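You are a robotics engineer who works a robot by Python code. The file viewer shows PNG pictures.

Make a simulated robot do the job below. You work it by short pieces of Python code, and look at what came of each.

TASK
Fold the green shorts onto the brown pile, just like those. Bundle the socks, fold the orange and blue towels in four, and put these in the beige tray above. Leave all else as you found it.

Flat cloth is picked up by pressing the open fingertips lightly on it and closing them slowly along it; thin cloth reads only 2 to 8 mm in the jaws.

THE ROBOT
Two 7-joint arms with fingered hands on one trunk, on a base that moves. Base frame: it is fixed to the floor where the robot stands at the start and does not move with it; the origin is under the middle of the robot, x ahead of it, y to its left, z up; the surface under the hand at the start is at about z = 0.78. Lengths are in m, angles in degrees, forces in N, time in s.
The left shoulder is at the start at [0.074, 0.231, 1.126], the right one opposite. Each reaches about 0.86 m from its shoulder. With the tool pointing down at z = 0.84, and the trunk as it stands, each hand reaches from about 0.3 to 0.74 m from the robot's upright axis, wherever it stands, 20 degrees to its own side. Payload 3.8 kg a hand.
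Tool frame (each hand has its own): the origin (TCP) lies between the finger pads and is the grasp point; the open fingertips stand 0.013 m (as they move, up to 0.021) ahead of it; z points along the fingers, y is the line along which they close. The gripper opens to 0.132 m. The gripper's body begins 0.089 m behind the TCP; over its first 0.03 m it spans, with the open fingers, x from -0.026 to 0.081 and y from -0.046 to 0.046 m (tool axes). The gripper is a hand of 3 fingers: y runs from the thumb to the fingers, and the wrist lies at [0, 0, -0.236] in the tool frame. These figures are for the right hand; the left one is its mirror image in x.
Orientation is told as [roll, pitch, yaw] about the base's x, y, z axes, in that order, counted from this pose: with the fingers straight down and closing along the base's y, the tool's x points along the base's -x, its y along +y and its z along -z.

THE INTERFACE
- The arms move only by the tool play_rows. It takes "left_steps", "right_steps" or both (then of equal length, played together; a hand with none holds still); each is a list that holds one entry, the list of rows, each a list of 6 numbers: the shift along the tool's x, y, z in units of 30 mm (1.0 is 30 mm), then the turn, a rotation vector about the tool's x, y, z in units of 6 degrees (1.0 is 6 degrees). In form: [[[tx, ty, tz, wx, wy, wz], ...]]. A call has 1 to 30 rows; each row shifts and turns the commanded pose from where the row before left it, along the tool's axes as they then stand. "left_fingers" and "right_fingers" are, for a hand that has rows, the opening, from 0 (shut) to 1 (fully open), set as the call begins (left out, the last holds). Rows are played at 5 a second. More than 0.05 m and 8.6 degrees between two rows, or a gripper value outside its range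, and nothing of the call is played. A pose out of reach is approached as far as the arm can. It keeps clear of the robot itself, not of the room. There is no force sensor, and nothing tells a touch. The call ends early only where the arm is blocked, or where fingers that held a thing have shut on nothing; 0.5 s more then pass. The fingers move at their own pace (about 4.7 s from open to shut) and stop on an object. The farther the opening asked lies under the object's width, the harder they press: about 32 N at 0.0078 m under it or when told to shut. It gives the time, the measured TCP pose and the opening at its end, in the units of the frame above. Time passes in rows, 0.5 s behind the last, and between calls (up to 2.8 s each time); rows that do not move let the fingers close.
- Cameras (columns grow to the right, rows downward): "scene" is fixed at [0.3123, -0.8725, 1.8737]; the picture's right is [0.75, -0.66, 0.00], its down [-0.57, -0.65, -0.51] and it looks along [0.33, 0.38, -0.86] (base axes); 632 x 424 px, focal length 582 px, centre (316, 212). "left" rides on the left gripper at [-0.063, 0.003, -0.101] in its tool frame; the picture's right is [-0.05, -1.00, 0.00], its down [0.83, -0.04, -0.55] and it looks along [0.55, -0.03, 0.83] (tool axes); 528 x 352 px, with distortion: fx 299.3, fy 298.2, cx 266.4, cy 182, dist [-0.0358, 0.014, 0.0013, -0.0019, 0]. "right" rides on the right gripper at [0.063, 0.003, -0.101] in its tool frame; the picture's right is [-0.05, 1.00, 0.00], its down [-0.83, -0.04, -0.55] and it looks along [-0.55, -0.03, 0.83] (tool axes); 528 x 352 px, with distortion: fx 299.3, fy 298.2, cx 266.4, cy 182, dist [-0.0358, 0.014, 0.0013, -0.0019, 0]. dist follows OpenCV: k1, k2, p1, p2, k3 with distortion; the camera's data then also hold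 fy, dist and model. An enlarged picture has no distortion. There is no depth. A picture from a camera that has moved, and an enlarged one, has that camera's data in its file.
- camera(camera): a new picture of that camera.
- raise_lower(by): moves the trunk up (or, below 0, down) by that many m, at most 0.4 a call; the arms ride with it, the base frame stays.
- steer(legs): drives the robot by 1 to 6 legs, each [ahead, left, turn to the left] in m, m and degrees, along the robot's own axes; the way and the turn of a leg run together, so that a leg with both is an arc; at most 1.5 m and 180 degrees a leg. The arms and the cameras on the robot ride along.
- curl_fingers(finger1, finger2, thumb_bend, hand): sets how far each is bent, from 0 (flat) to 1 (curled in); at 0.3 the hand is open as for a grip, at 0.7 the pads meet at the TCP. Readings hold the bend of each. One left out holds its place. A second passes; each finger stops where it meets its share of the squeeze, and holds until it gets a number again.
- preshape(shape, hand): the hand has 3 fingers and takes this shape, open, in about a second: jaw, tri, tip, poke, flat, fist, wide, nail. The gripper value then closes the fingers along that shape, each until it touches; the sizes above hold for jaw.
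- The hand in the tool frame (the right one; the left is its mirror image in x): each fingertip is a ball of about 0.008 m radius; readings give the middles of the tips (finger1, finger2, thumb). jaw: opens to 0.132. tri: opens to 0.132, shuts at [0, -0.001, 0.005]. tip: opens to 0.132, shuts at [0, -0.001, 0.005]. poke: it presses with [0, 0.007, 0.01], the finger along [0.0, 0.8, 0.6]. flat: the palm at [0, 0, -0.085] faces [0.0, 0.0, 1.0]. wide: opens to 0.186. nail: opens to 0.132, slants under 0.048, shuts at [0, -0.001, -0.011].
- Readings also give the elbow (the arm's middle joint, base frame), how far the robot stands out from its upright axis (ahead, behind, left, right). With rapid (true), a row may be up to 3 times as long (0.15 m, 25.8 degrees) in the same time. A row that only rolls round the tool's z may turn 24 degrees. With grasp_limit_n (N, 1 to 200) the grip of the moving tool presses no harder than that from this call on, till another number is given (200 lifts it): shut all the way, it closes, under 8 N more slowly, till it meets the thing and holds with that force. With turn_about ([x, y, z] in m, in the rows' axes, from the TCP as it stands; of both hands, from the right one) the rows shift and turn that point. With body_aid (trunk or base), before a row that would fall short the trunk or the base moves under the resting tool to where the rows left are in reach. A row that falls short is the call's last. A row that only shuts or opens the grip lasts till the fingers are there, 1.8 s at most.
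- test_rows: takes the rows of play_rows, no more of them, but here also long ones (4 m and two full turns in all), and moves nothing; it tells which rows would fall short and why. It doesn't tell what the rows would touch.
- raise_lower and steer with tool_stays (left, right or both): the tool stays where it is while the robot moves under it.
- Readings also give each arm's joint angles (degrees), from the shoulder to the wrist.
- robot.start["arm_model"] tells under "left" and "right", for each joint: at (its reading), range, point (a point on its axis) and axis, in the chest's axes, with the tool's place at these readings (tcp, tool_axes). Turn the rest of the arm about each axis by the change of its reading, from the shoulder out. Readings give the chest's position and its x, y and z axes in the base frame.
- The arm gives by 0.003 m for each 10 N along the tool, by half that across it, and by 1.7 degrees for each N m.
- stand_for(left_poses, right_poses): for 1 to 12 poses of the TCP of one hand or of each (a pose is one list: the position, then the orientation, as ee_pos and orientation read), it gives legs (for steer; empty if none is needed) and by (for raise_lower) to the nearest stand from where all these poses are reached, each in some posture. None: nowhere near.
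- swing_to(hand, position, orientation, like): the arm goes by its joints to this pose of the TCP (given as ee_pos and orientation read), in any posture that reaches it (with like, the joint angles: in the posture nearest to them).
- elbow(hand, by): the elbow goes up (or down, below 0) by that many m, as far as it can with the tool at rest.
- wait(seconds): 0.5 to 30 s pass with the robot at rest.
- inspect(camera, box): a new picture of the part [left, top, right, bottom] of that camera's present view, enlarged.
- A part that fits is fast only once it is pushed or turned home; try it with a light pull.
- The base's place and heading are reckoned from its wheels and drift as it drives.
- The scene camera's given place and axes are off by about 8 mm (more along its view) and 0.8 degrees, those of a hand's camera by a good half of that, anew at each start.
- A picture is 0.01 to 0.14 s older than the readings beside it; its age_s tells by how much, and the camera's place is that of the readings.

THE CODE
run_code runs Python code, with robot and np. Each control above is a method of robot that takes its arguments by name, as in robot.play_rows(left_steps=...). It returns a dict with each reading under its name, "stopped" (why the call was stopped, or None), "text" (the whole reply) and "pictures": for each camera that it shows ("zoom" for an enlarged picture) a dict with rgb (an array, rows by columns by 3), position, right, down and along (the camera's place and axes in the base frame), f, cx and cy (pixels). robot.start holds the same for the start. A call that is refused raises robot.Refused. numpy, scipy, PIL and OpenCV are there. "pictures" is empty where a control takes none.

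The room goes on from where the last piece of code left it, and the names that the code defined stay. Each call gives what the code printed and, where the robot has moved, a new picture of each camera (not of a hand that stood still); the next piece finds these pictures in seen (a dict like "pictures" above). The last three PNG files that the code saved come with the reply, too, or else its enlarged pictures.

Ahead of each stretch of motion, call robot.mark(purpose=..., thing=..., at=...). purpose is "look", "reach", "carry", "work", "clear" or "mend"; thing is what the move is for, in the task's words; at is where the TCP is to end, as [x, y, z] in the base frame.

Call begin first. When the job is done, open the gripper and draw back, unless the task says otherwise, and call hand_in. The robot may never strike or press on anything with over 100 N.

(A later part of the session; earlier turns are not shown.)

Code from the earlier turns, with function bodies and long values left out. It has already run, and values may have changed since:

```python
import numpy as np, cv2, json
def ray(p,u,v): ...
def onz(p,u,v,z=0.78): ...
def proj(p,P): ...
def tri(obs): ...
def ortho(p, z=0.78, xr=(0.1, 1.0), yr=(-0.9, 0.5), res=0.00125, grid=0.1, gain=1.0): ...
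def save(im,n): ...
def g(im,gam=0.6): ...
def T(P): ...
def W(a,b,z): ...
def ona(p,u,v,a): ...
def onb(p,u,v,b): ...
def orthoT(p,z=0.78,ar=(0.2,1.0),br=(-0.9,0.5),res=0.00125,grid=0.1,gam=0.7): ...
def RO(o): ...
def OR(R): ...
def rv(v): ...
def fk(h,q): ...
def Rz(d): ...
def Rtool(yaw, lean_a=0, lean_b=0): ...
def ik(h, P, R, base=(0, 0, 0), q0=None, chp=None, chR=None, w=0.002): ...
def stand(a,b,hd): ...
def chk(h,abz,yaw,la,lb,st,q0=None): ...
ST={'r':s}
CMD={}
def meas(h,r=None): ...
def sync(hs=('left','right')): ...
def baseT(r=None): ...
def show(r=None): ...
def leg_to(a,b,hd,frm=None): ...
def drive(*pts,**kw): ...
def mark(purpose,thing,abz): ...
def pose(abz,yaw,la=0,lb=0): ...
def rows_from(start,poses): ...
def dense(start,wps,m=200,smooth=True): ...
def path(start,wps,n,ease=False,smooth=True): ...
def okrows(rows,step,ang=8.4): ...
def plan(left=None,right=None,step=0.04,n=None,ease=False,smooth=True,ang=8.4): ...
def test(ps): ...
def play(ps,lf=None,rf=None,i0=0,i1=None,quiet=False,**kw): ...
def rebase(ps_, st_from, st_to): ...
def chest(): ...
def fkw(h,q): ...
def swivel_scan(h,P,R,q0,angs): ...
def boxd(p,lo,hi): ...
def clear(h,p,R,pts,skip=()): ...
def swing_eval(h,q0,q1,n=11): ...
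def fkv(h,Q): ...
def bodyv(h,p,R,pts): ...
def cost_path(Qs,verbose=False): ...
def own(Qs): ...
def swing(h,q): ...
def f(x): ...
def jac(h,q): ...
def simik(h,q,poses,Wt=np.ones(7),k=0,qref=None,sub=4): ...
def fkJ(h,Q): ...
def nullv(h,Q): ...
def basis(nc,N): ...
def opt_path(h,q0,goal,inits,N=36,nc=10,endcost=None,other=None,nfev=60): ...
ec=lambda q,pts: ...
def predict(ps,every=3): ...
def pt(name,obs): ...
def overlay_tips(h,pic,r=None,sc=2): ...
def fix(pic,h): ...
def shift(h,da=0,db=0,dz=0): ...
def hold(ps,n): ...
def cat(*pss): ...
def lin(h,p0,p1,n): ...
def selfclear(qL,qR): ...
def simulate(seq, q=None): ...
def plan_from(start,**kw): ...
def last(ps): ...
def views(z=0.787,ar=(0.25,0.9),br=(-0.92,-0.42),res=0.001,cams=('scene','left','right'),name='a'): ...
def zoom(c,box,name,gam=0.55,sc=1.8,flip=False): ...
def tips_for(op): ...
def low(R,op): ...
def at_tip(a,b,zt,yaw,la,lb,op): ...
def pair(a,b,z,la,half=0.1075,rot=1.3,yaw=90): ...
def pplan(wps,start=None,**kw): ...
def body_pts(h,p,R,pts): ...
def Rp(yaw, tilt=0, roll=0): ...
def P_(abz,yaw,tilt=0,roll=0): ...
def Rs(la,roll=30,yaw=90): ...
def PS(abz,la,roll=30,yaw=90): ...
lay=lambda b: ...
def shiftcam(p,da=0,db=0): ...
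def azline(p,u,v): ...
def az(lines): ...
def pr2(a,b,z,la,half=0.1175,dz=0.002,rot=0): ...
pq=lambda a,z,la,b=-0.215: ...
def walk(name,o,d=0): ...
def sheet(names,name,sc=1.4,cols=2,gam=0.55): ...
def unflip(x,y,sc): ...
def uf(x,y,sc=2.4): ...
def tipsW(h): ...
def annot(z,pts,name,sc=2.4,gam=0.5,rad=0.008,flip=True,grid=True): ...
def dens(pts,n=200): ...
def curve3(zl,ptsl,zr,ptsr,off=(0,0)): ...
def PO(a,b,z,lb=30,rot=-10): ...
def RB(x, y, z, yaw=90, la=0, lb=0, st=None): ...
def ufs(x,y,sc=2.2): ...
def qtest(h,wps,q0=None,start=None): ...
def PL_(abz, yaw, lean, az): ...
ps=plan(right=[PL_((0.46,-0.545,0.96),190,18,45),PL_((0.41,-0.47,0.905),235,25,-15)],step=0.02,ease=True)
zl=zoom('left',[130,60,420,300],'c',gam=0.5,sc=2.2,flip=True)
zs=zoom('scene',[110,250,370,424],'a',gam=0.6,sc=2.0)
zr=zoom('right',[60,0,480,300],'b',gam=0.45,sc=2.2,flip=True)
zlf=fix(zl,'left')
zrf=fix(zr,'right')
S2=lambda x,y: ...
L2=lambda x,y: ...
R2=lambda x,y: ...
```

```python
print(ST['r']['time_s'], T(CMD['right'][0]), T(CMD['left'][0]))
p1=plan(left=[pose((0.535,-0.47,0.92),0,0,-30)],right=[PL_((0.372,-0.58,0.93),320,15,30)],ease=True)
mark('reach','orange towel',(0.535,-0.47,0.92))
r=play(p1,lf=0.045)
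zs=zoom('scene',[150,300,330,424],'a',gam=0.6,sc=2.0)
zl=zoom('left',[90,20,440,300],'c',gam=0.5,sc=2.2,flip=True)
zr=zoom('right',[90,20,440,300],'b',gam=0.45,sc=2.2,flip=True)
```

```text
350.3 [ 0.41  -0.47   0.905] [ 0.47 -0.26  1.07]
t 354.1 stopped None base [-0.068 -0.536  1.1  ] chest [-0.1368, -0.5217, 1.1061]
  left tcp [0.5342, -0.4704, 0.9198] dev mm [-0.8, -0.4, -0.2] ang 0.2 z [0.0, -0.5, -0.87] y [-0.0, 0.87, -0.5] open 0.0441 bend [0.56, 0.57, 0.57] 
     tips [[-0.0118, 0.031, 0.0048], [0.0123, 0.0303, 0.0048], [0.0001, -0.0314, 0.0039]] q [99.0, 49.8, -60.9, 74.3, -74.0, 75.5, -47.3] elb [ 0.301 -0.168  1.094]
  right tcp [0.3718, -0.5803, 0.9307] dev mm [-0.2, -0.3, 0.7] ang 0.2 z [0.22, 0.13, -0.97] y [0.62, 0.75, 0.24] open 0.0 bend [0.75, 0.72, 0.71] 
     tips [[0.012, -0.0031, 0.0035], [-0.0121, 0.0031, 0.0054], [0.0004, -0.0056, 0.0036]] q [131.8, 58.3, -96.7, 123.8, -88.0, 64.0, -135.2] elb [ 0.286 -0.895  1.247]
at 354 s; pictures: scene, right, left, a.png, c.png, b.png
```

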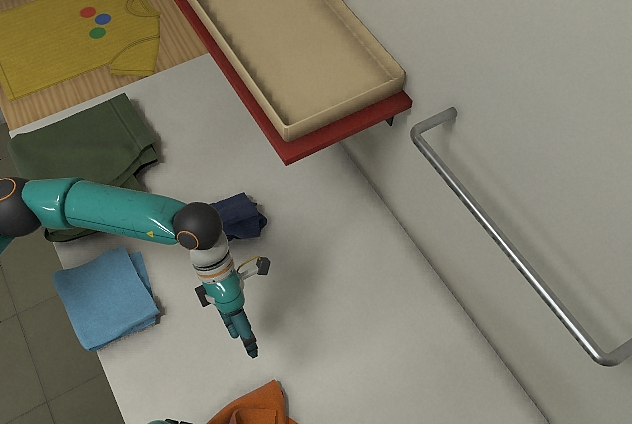

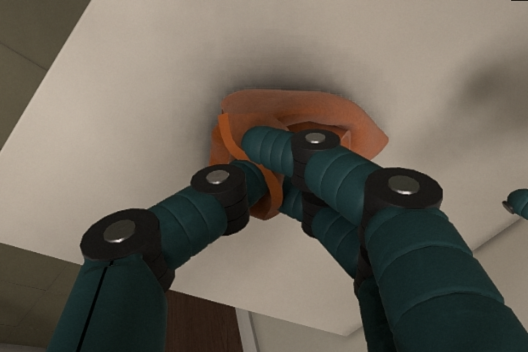

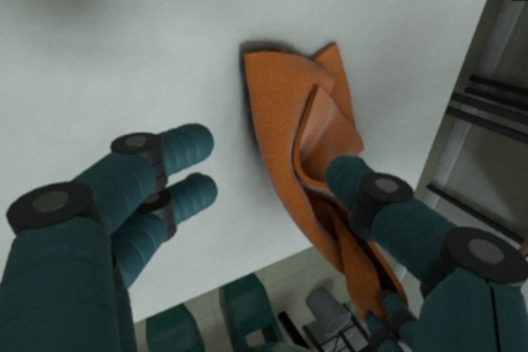

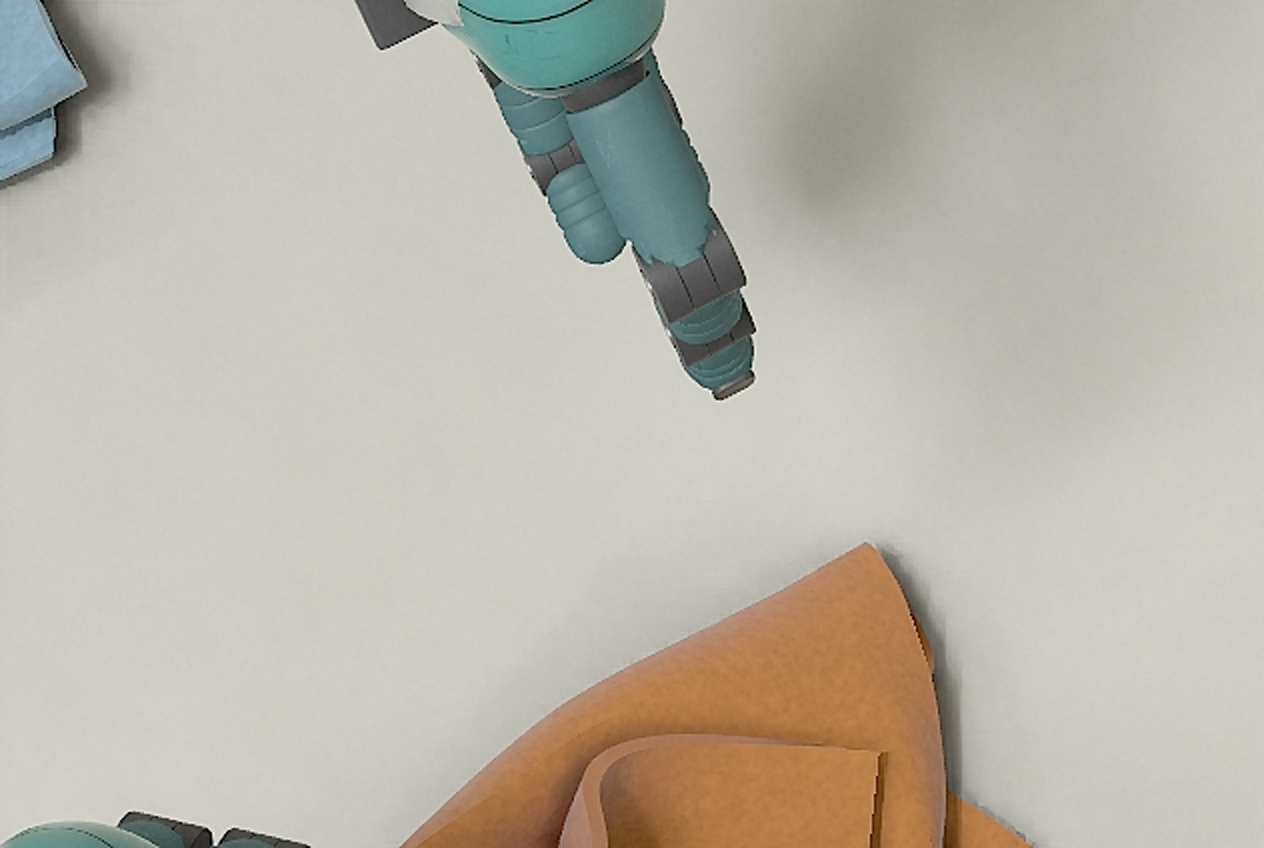

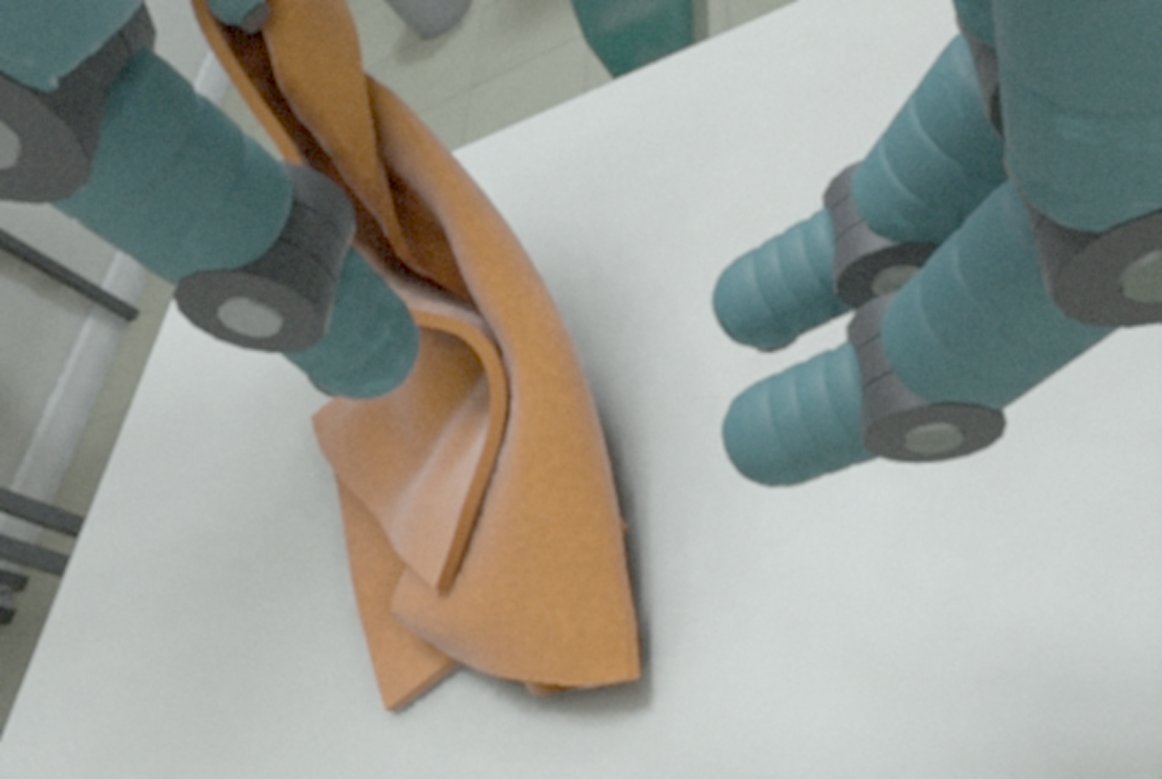

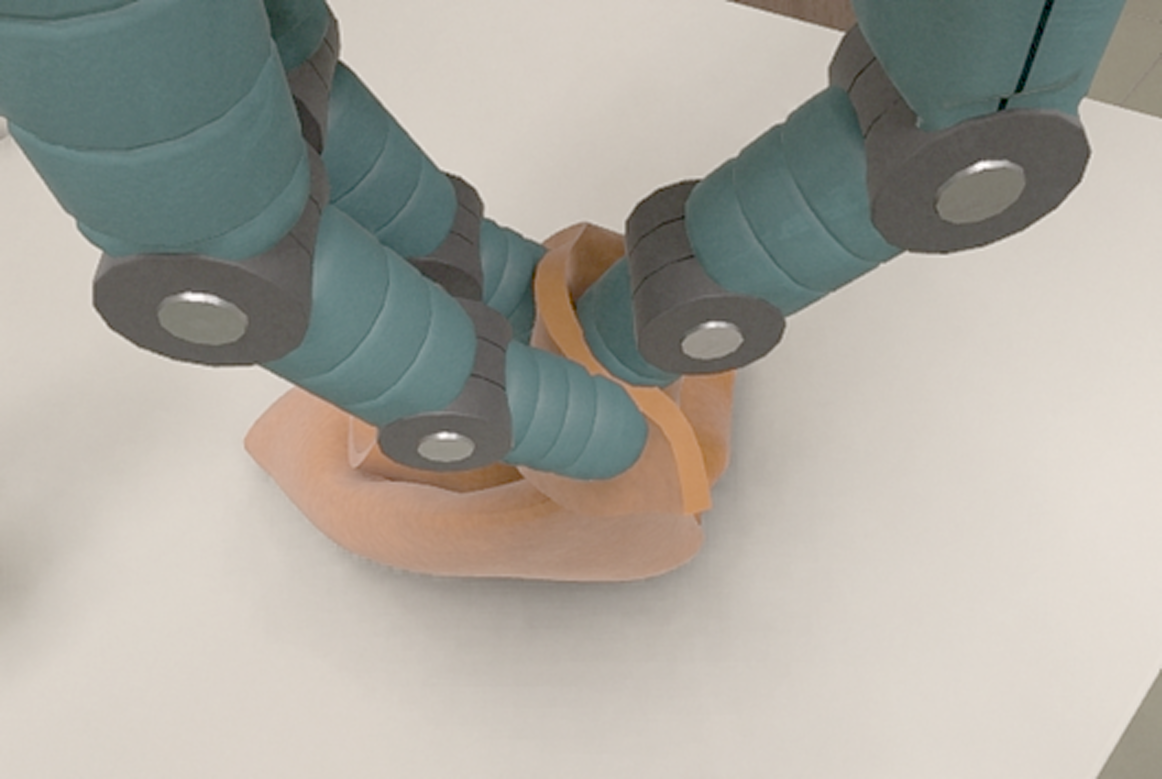

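```python
zlf=fix(zl,'left'); zrf=fix(zr,'right')
Bc=pt('B',[S2(883,753),L2(443,592)])
pt('tipfold',[S2(868,543),L2(639,680),R2(245,440)])
pt('bend',[S2(597,775),L2(478,335),R2(357,462)])
dsn=dens([(883,753),(800,745),(720,738),(660,740),(615,755),(593,790),(597,848)])
for p_ in[(443,592),(462,545),(480,490),(497,430),(497,375),(478,338),(430,320)]:
    best=min((tri([L2(*p_),S2(*q_)]) for q_ in dsn),key=lambda x:x[1][0]); print(p_,np.round(T(best[0]),4),round(best[1][0],4))
dsn=dens([(883,753),(875,848)])
for p_ in[(425,578),(400,555),(380,525)]:
    best=min((tri([L2(*p_),S2(*q_)]) for q_ in dsn),key=lambda x:x[1][0]); print('side',p_,np.round(T(best[0]),4),round(best[1][0],4))
print('C',T(onz(zlf,*uf(392,710,2.2),0.783)),'fold end',T(onz(zlf,*uf(314,418,2.2),0.79)),'roll tip',T(onz(zlf,*uf(639,680,2.2),0.79)))
zl2=zoom('left',[230,30,380,200],'c',gam=0.5,sc=2.4,flip=True)
annot(zs,tipsW('left'),'a',sc=2.0,flip=False)
```

```text
B [0.5283, -0.5759, 0.8136] [0.005 0.005]
tipfold [0.5506, -0.5198, 0.7893] [0.004 0.006 0.004]
bend [0.4608, -0.5491, 0.8407] [0.003 0.007 0.005]
(443, 592) [ 0.528 -0.576  0.814] 0.0051
(462, 545) [ 0.52  -0.572  0.815] 0.0
(480, 490) [ 0.506 -0.563  0.821] 0.0001
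(497, 430) [ 0.491 -0.554  0.827] 0.0
(497, 375) [ 0.478 -0.549  0.837] 0.0
(478, 338) [ 0.471 -0.549  0.848] 0.0
(430, 320) [ 0.473 -0.554  0.864] 0.0001
side (425, 578) [ 0.527 -0.577  0.821] 0.0042
side (400, 555) [ 0.525 -0.579  0.832] 0.0025
side (380, 525) [ 0.521 -0.581  0.841] 0.0
C [ 0.559 -0.618  0.783] fold end [ 0.442 -0.684  0.79 ] roll tip [ 0.555 -0.524  0.79 ]
at 354 s; pictures: c.png, a.png
```

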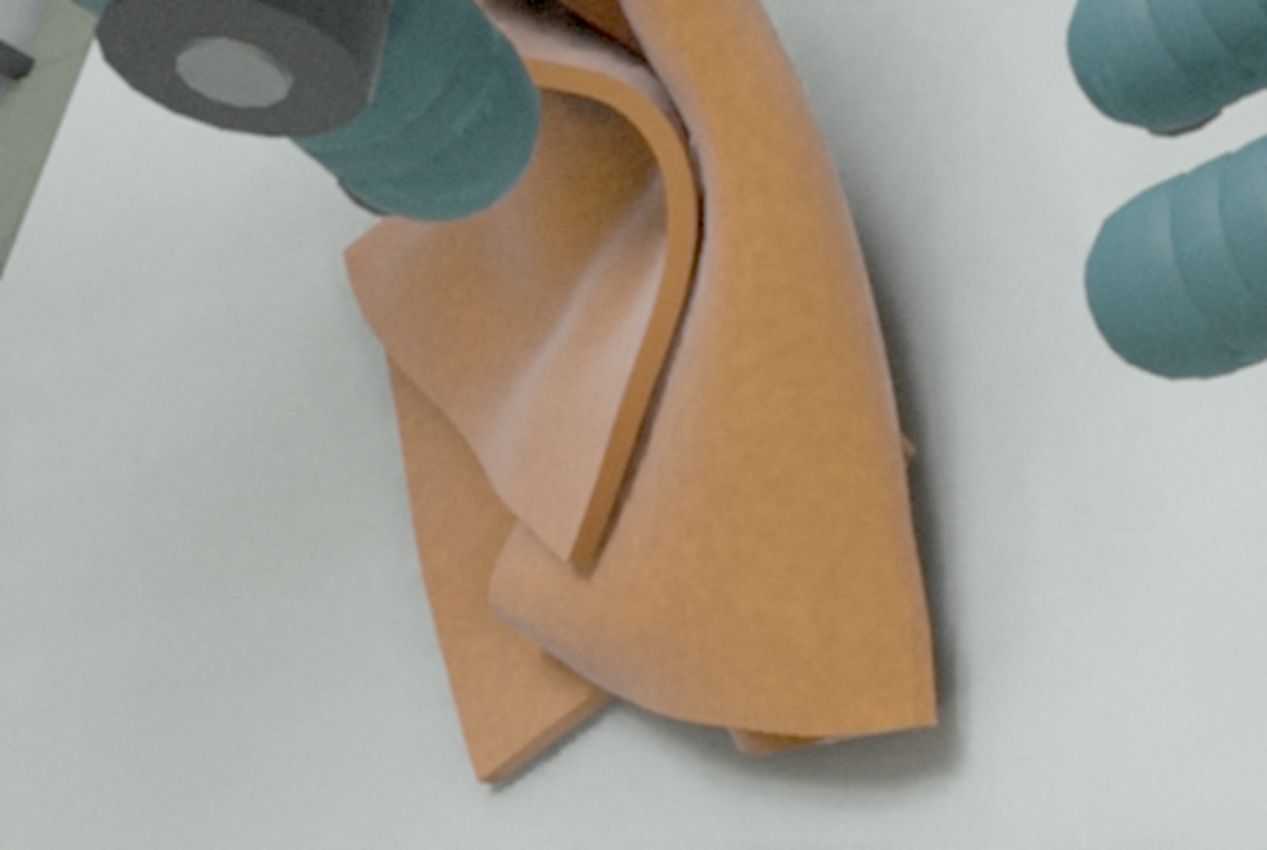

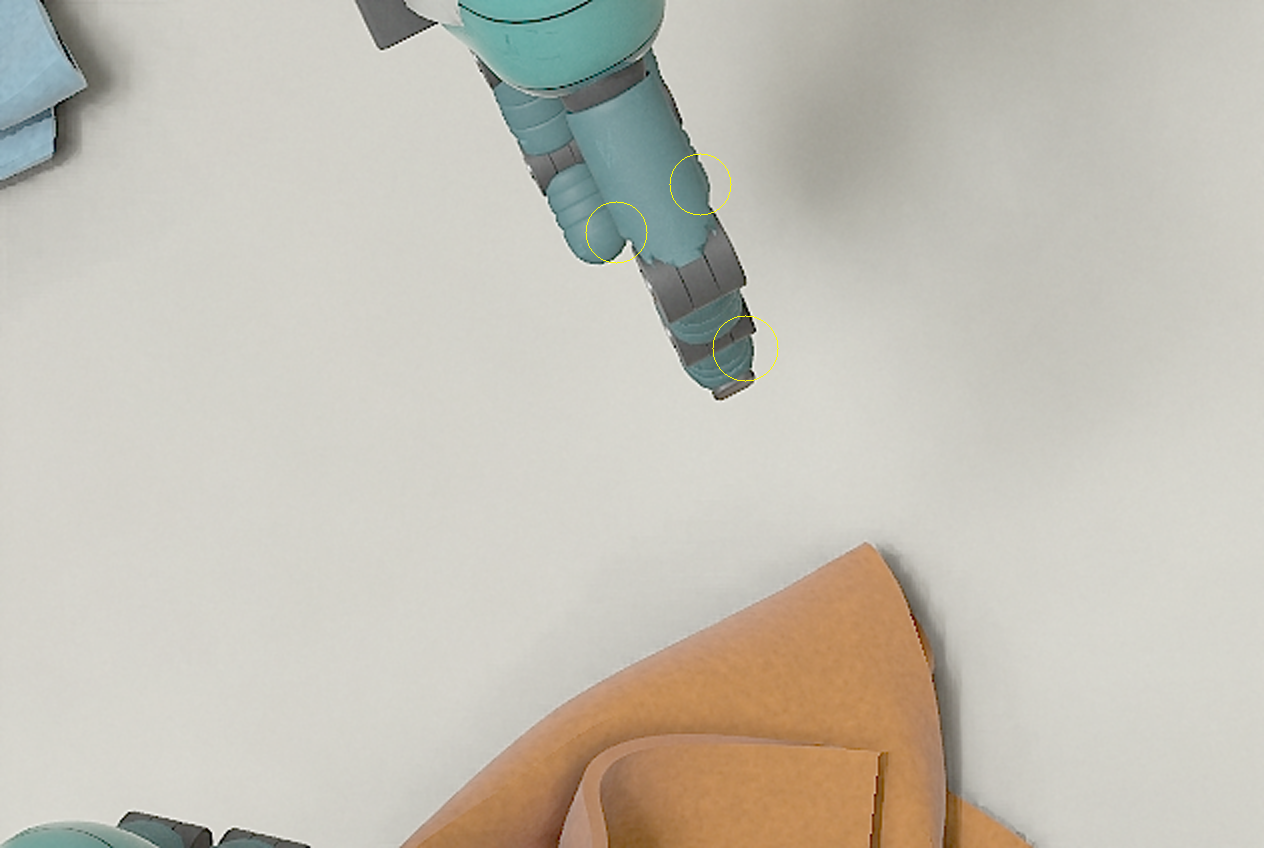

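```python
RgL=Rz(-28)@Rtool(0,0,-28); gL=W(0.498,-0.557,0.825)+0.010*RgL[:,2]; print(T(gL))
ps=plan(left=[(gL-0.028*RgL[:,2],RgL)],ease=True,step=0.025)
simulate([('rows',ps),('rows',plan_from(last(ps),left=[(gL,RgL)]))])
mark('reach','orange towel',T(gL-0.028*RgL[:,2]))
r=play(ps,lf=0.032)
zl=zoom('left',[130,50,410,290],'c',gam=0.5,sc=2.2,flip=True)
zs=zoom('scene',[190,340,320,424],'a',gam=0.6,sc=1.8)
zr=zoom('right',[250,60,420,200],'b',gam=0.45,sc=2.0,flip=True)
```

```text
[ 0.496 -0.561  0.816]
rows left 6 q [ 99.  32. -65.  58. -75.  82. -75.] err 0.000 lim [71. 55. 82. 56. 89. 33. 97.] {'shelf': 0.127, 'rail': 0.233, 'wall': 0.311, 'table': 0.048, 'lwall': 1.245, 'shelf2': 0.555} elb [ 0.323 -0.262  1.058]
rows right 6 q [ 132.   58.  -97.  124.  -88.   64. -135.] err 0.000 lim [38. 81. 50. 20. 76. 51. 37.] {'shelf': 0.392, 'rail': 0.445, 'wall': 0.523, 'table': 0.137, 'lwall': 1.651, 'shelf2': 0.888} elb [ 0.287 -0.894  1.247]
   self (0.074, [0.118, 0.149]) hand dist max 0.189
rows left 1 q [ 97.  30. -66.  58. -76.  79. -75.] err 0.000 lim [73. 53. 81. 56. 88. 36. 97.] {'shelf': 0.185, 'rail': 0.262, 'wall': 0.333, 'table': 0.023, 'lwall': 1.337, 'shelf2': 0.621} elb [ 0.321 -0.269  1.045]
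rows right 1 q [ 132.   58.  -97.  124.  -88.   64. -135.] err 0.000 lim [38. 81. 50. 20. 76. 51. 37.] {'shelf': 0.392, 'rail': 0.445, 'wall': 0.523, 'table': 0.137, 'lwall': 1.651, 'shelf2': 0.888} elb [ 0.287 -0.894  1.247]
   self (0.075, [0.115, 0.149]) hand dist max 0.169
t 355.7 stopped None base [-0.068 -0.536  1.1  ] chest [-0.1367, -0.5219, 1.1061]
  left tcp [0.5013, -0.5509, 0.8407] dev mm [-0.6, -1.3, -0.2] ang 0.2 z [-0.22, -0.41, -0.88] y [0.41, 0.78, -0.47] open 0.0311 bend [0.6, 0.61, 0.61] 
     tips [[-0.0116, 0.0239, 0.0048], [0.0117, 0.024, 0.0052], [0.0009, -0.0251, 0.0039]] q [99.1, 31.3, -64.7, 57.6, -74.7, 82.0, -75.2] elb [ 0.323 -0.263  1.057]
  right tcp [0.3719, -0.5804, 0.9305] dev mm [-0.1, -0.4, 0.5] ang 0.2 z [0.22, 0.13, -0.97] y [0.61, 0.75, 0.24] open 0.0 bend [0.75, 0.72, 0.71] 
     tips [[0.012, -0.0031, 0.0035], [-0.0121, 0.0031, 0.0054], [0.0004, -0.0056, 0.0036]] q [131.7, 58.3, -96.7, 123.7, -88.0, 64.0, -135.6] elb [ 0.286 -0.896  1.247]
at 356 s; pictures: scene, left, c.png, a.png, b.png
```

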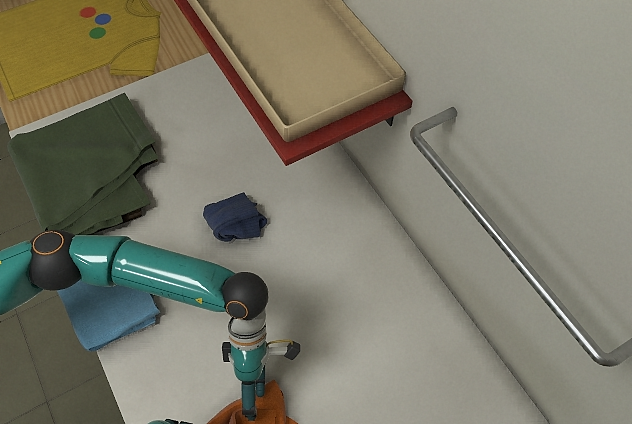

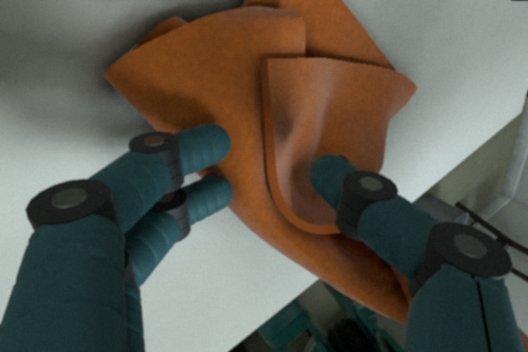

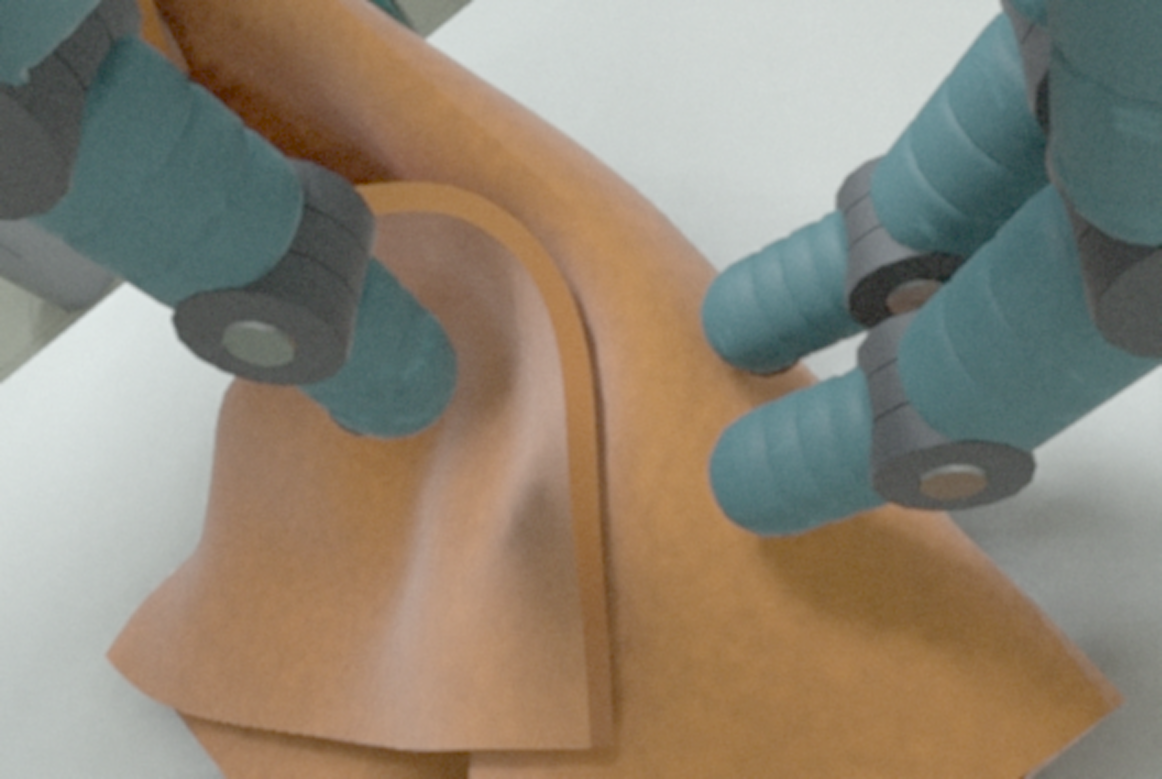

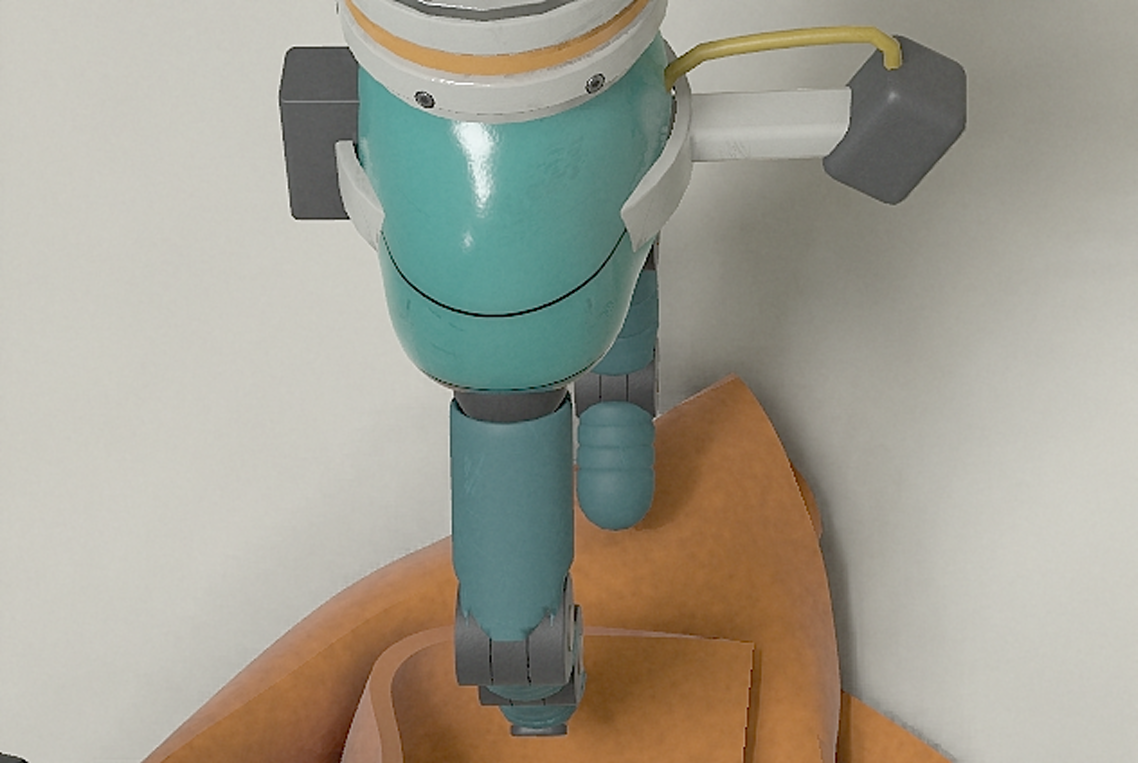

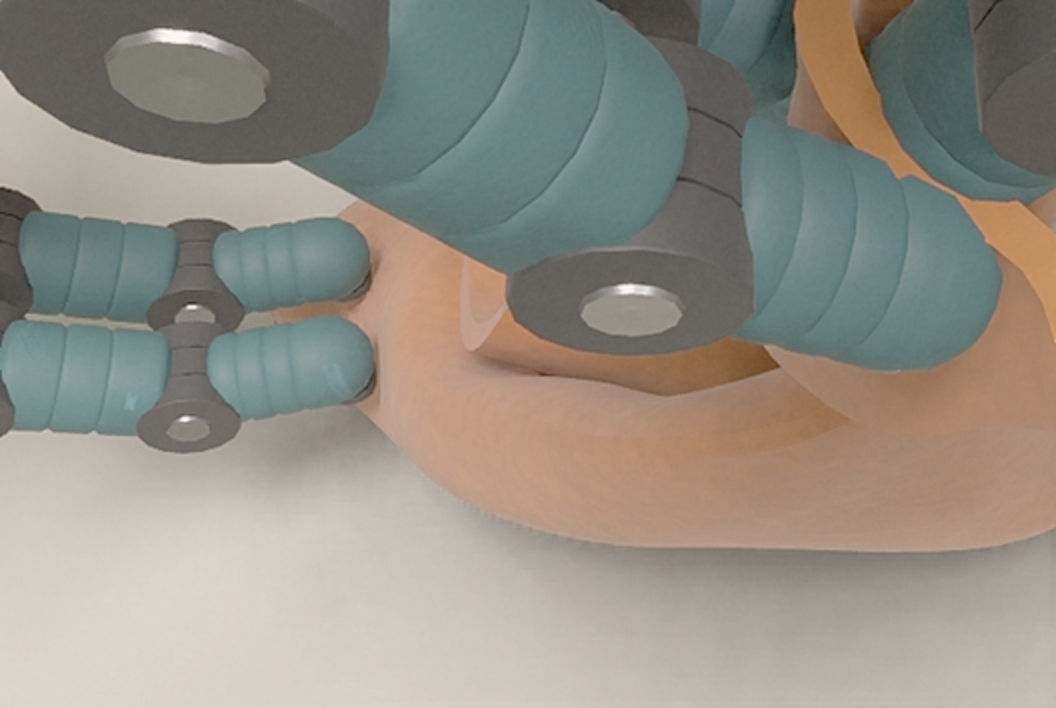

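```python
zlp=zlf; zlf=fix(zl,'left'); Lp=lambda x,y:(zlp,*uf(x,y,2.2))
P,R=meas('left')
Bc=pt('B',[Lp(443,592),L2(603,748)]); print('tool',np.round((Bc-P)@R,4))
dsn=dens([(443,592),(462,545),(480,490),(497,430),(497,375),(478,338),(430,320)])
for p_ in[(600,650),(593,550),(586,460),(578,370),(555,290),(510,230)]:
    best=min((tri([L2(*p_),Lp(*q_)]) for q_ in dsn),key=lambda x:x[1][0]); print(p_,np.round(T(best[0]),4),round(best[1][0],4),'tool',np.round((best[0]-P)@R,4))
dsn=dens([(443,592),(400,555),(380,522),(340,480),(314,418)])
for p_ in[(500,750),(420,750),(300,730),(180,708),(107,655)]:
    best=min((tri([L2(*p_),Lp(*q_)]) for q_ in dsn),key=lambda x:x[1][0]); print('side',p_,np.round(T(best[0]),4),round(best[1][0],4),'tool',np.round((best[0]-P)@R,4))
pt('roll tip',[Lp(639,680),L2(1123,700)])
```

```text
B [0.5324, -0.5782, 0.8134] [0.001 0.001]
tool [-0.04   0.004  0.028]
(600, 650) [ 0.52  -0.574  0.813] 0.0 tool [-0.027  0.003  0.03 ]
(593, 550) [ 0.508 -0.568  0.816] 0.0 tool [-0.014  0.001  0.027]
(586, 460) [ 0.498 -0.562  0.82 ] 0.0 tool [-0.002 -0.     0.023]
(578, 370) [ 0.488 -0.555  0.826] 0.0 tool [ 0.009 -0.002  0.018]
(555, 290) [ 0.48  -0.551  0.834] 0.0001 tool [ 0.019 -0.006  0.011]
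(510, 230) [ 0.472 -0.551  0.841] 0.0001 tool [ 0.026 -0.013  0.006]
side (500, 750) [ 0.523 -0.592  0.812] 0.0 tool [-0.039 -0.01   0.037]
side (420, 750) [ 0.513 -0.607  0.807] 0.0001 tool [-0.037 -0.023  0.051]
side (300, 730) [ 0.493 -0.632  0.8  ] 0.0 tool [-0.031 -0.048  0.072]
side (180, 708) [ 0.465 -0.666  0.79 ] 0.0001 tool [-0.023 -0.081  0.101]
side (107, 655) [ 0.444 -0.682  0.793] 0.0008 tool [-0.011 -0.103  0.109]
roll tip [0.5547, -0.5231, 0.7926] [0.001 0.001]
at 356 s; pictures: none, as the robot has not moved
```

```python
P,R=CMD['left']; tgt=(P+R@np.array([0.005,-0.002,0.026]),R)
mark('reach','orange towel',T(tgt[0]))
r=play(plan(left=[tgt],n=4,ease=True))
zl=zoom('left',[130,50,410,290],'c',gam=0.5,sc=2.2,flip=True)
zs=zoom('scene',[190,340,320,424],'a',gam=0.6,sc=1.8)
zr=zoom('right',[250,60,420,200],'b',gam=0.45,sc=2.0,flip=True)
```

```text
t 356.9 stopped None base [-0.068 -0.535  1.1  ] chest [-0.1368, -0.5217, 1.1061]
  left tcp [0.4911, -0.5604, 0.8198] dev mm [0.1, -0.9, 0.9] ang 0.1 z [-0.22, -0.42, -0.88] y [0.41, 0.78, -0.47] open 0.0311 bend [0.6, 0.61, 0.61] 
     tips [[-0.0116, 0.0239, 0.0048], [0.0117, 0.024, 0.0052], [0.0009, -0.0251, 0.0039]] q [97.1, 30.7, -65.5, 59.8, -75.9, 79.3, -73.7] elb [ 0.321 -0.263  1.045]
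  right tcp [0.3719, -0.5803, 0.9306] dev mm [-0.1, -0.3, 0.6] ang 0.2 z [0.22, 0.13, -0.97] y [0.61, 0.75, 0.24] open 0.0 bend [0.75, 0.72, 0.71] 
     tips [[0.012, -0.0031, 0.0035], [-0.0121, 0.0031, 0.0054], [0.0004, -0.0056, 0.0036]] q [131.7, 58.3, -96.7, 123.7, -88.0, 64.0, -135.6] elb [ 0.286 -0.896  1.247]
at 357 s; pictures: scene, left, c.png, a.png, b.png
```

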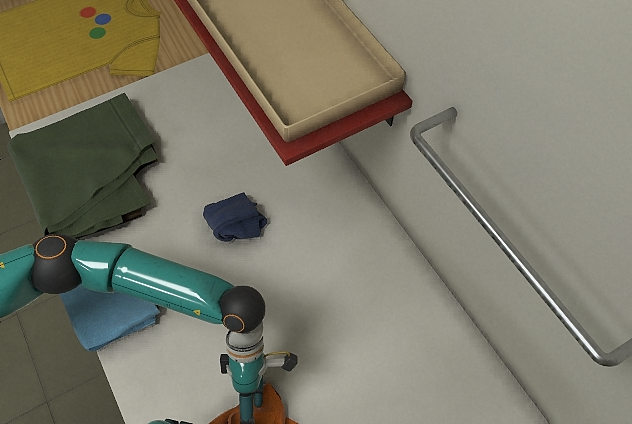

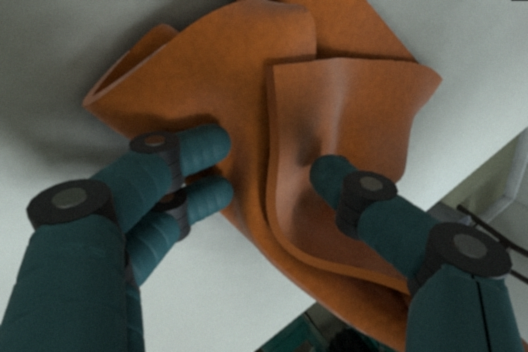

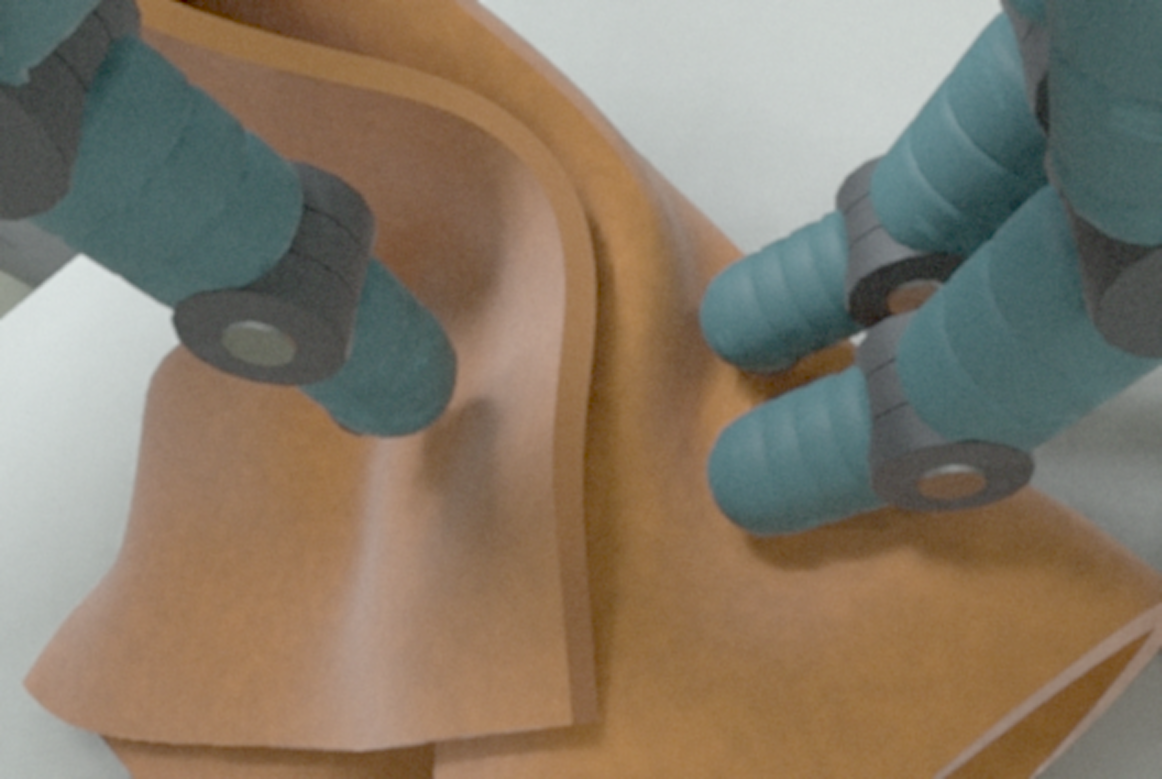

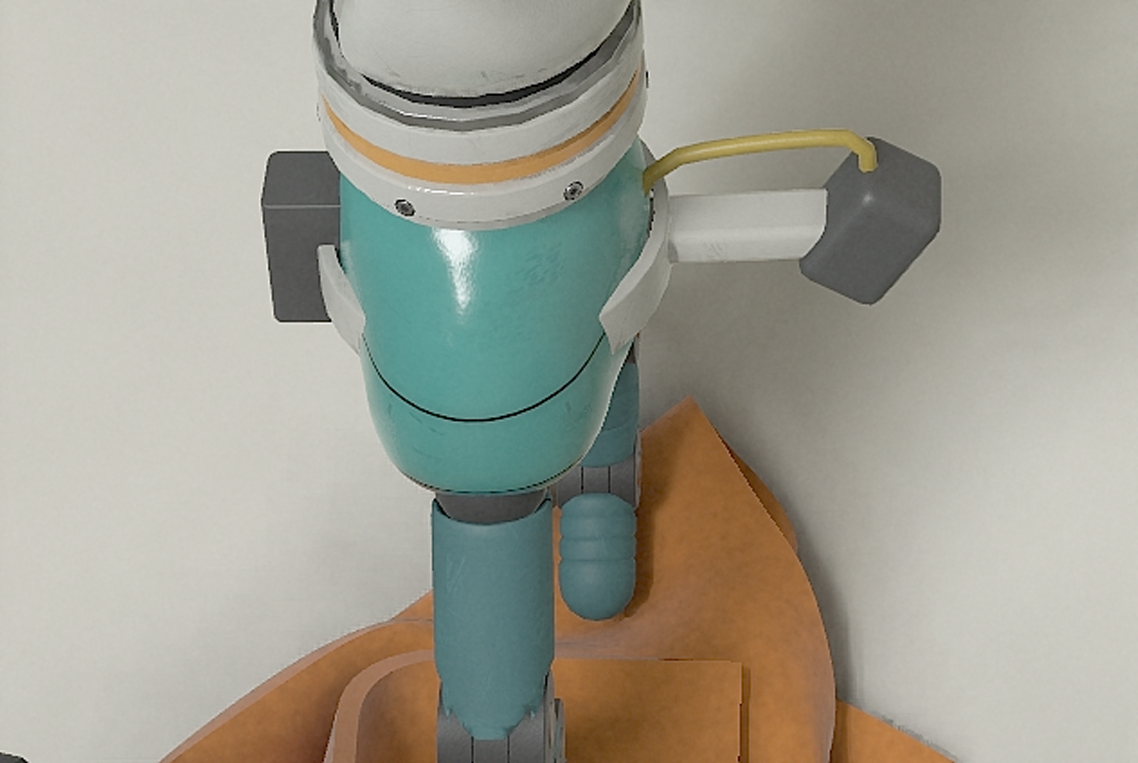

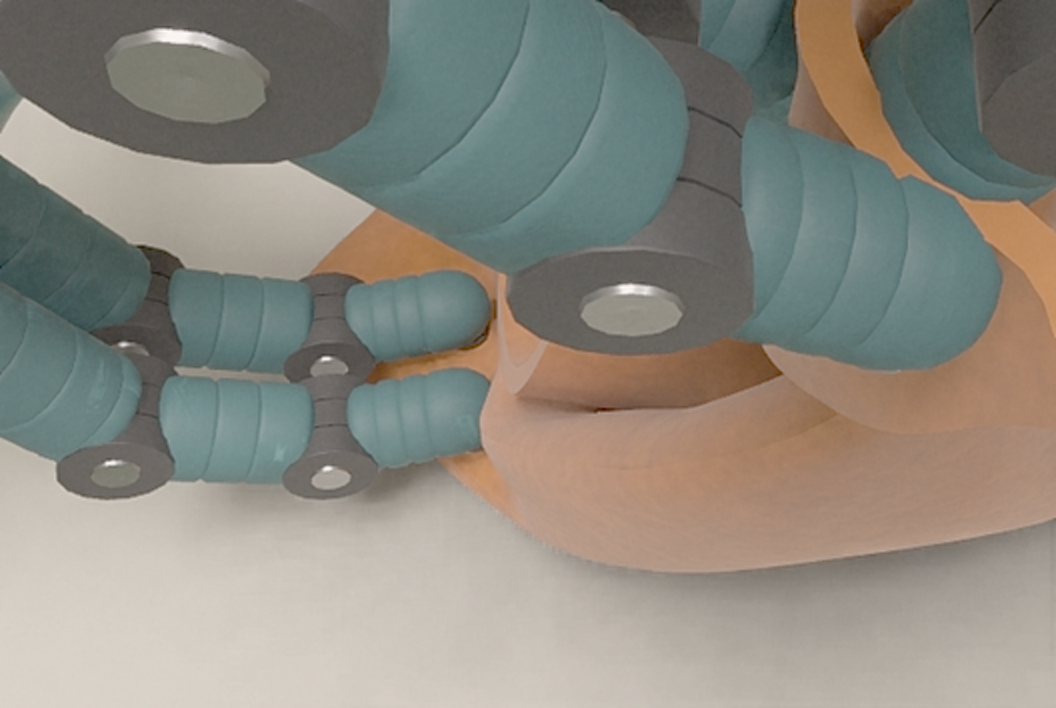

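```python
P,R=CMD['left']; R2_=R@rv([0,0,np.radians(-10)])
w1=(P+R@np.array([0.002,-0.002,-0.016]),R); w2=(P+R@np.array([0.006,-0.009,-0.012]),R2_); w3=(P+R@np.array([0.006,-0.010,0.010]),R2_)
print(T(R2_[:,0]),T(R[:,0]))
mark('reach','orange towel',T(w3[0]))
r=play(plan(left=[w1,w2,w3],n=9))
print(T(tipsW('left')))
zl=zoom('left',[130,50,410,290],'c',gam=0.5,sc=2.2,flip=True)
zr=zoom('right',[250,60,420,200],'b',gam=0.45,sc=2.0,flip=True)
```

```text
[-0.942  0.327  0.082] [-0.883  0.469  0.   ]
t 359.0 stopped None base [-0.068 -0.535  1.1  ] chest [-0.1369, -0.5216, 1.1062]
  left tcp [0.4791, -0.5688, 0.8164] dev mm [-0.2, -0.2, 1.7] ang 0.2 z [-0.22, -0.41, -0.88] y [0.25, 0.85, -0.46] open 0.0311 bend [0.61, 0.61, 0.61] 
     tips [[-0.0117, 0.0231, 0.0046], [0.0117, 0.024, 0.0052], [0.0009, -0.0251, 0.0039]] q [96.7, 31.3, -66.4, 63.7, -76.4, 77.4, -60.7] elb [ 0.32  -0.26   1.043]
  right tcp [0.3717, -0.5802, 0.9307] dev mm [-0.3, -0.2, 0.7] ang 0.2 z [0.22, 0.13, -0.97] y [0.61, 0.75, 0.24] open 0.0 bend [0.75, 0.72, 0.71] 
     tips [[0.012, -0.0031, 0.0035], [-0.0121, 0.0031, 0.0054], [0.0004, -0.0056, 0.0036]] q [131.7, 58.3, -96.7, 123.7, -88.0, 64.0, -135.6] elb [ 0.286 -0.896  1.247]
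[[ 0.495 -0.555  0.801]
 [ 0.473 -0.547  0.802]
 [ 0.471 -0.591  0.825]]
at 360 s; pictures: scene, left, c.png, b.png
```

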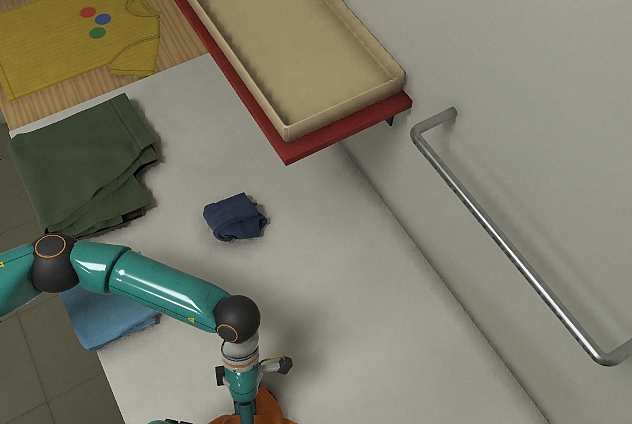

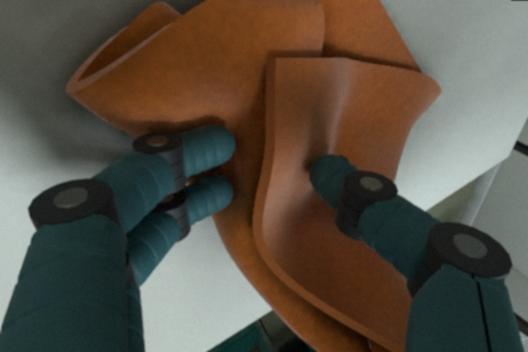

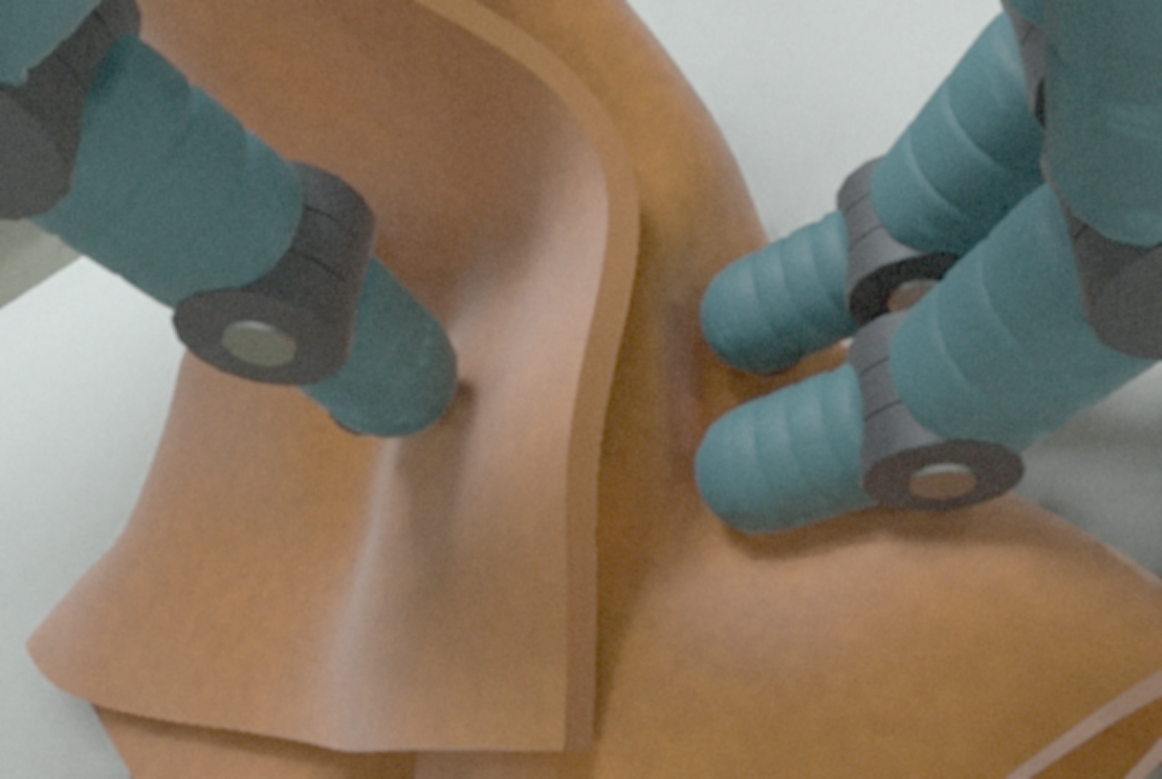

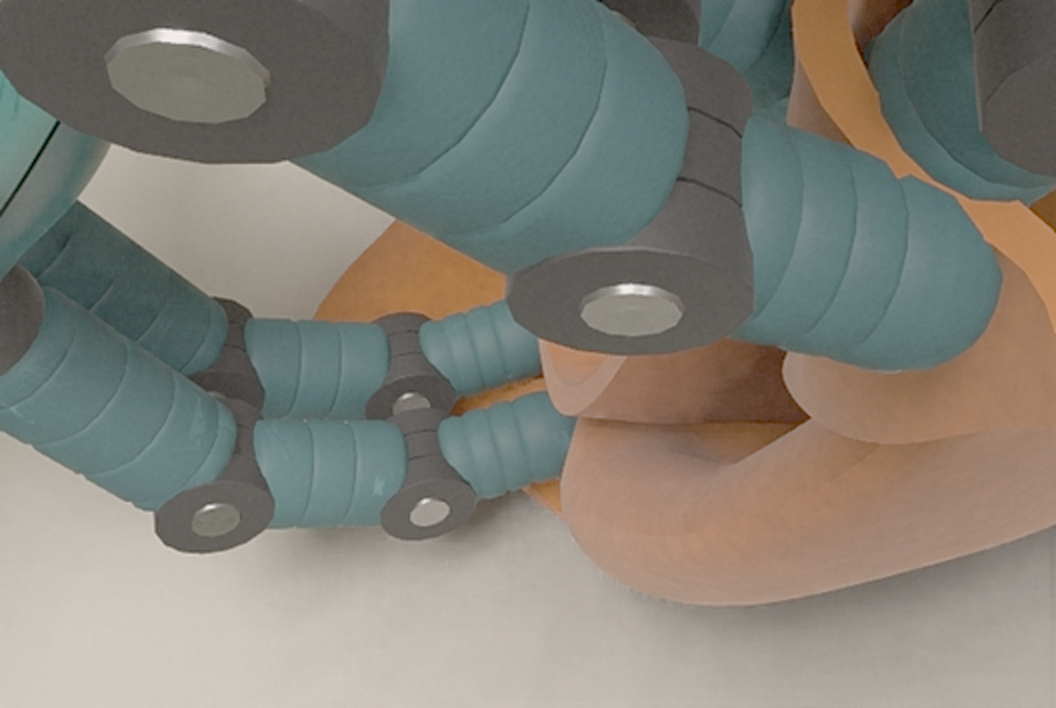

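```python
P,R=CMD['left']; w1=(P+W(0,0.002,0.036),R)
mark('mend','orange towel',T(w1[0]))
r=play(plan(left=[w1],n=4,ease=True),lf=0.04)
print(T(tipsW('left')))
zl=zoom('left',[130,50,410,290],'c',gam=0.5,sc=2.2,flip=True)
zr=zoom('right',[250,60,420,200],'b',gam=0.45,sc=2.0,flip=True)
zs=zoom('scene',[190,340,320,424],'a',gam=0.6,sc=1.8)
```

```text
t 360.9 stopped None base [-0.068 -0.536  1.1  ] chest [-0.1367, -0.5217, 1.1061]
  left tcp [0.4796, -0.5677, 0.8505] dev mm [0.3, -1.1, -0.2] ang 0.2 z [-0.22, -0.41, -0.88] y [0.25, 0.85, -0.46] open 0.0403 bend [0.58, 0.58, 0.58] 
     tips [[-0.012, 0.0287, 0.0047], [0.0124, 0.0275, 0.0047], [-0.0005, -0.0292, 0.0048]] q [99.2, 32.8, -65.2, 65.5, -75.0, 80.0, -58.6] elb [ 0.323 -0.255  1.061]
  right tcp [0.372, -0.5804, 0.9306] dev mm [-0.0, -0.4, 0.6] ang 0.2 z [0.22, 0.13, -0.97] y [0.61, 0.75, 0.24] open 0.0 bend [0.75, 0.72, 0.71] 
     tips [[0.012, -0.0031, 0.0035], [-0.0121, 0.0031, 0.0054], [0.0004, -0.0056, 0.0036]] q [131.7, 58.4, -96.7, 123.7, -88.0, 64.0, -135.6] elb [ 0.286 -0.896  1.247]
[[ 0.497 -0.549  0.832]
 [ 0.474 -0.542  0.835]
 [ 0.472 -0.595  0.86 ]]
at 361 s; pictures: scene, left, c.png, b.png, a.png
```

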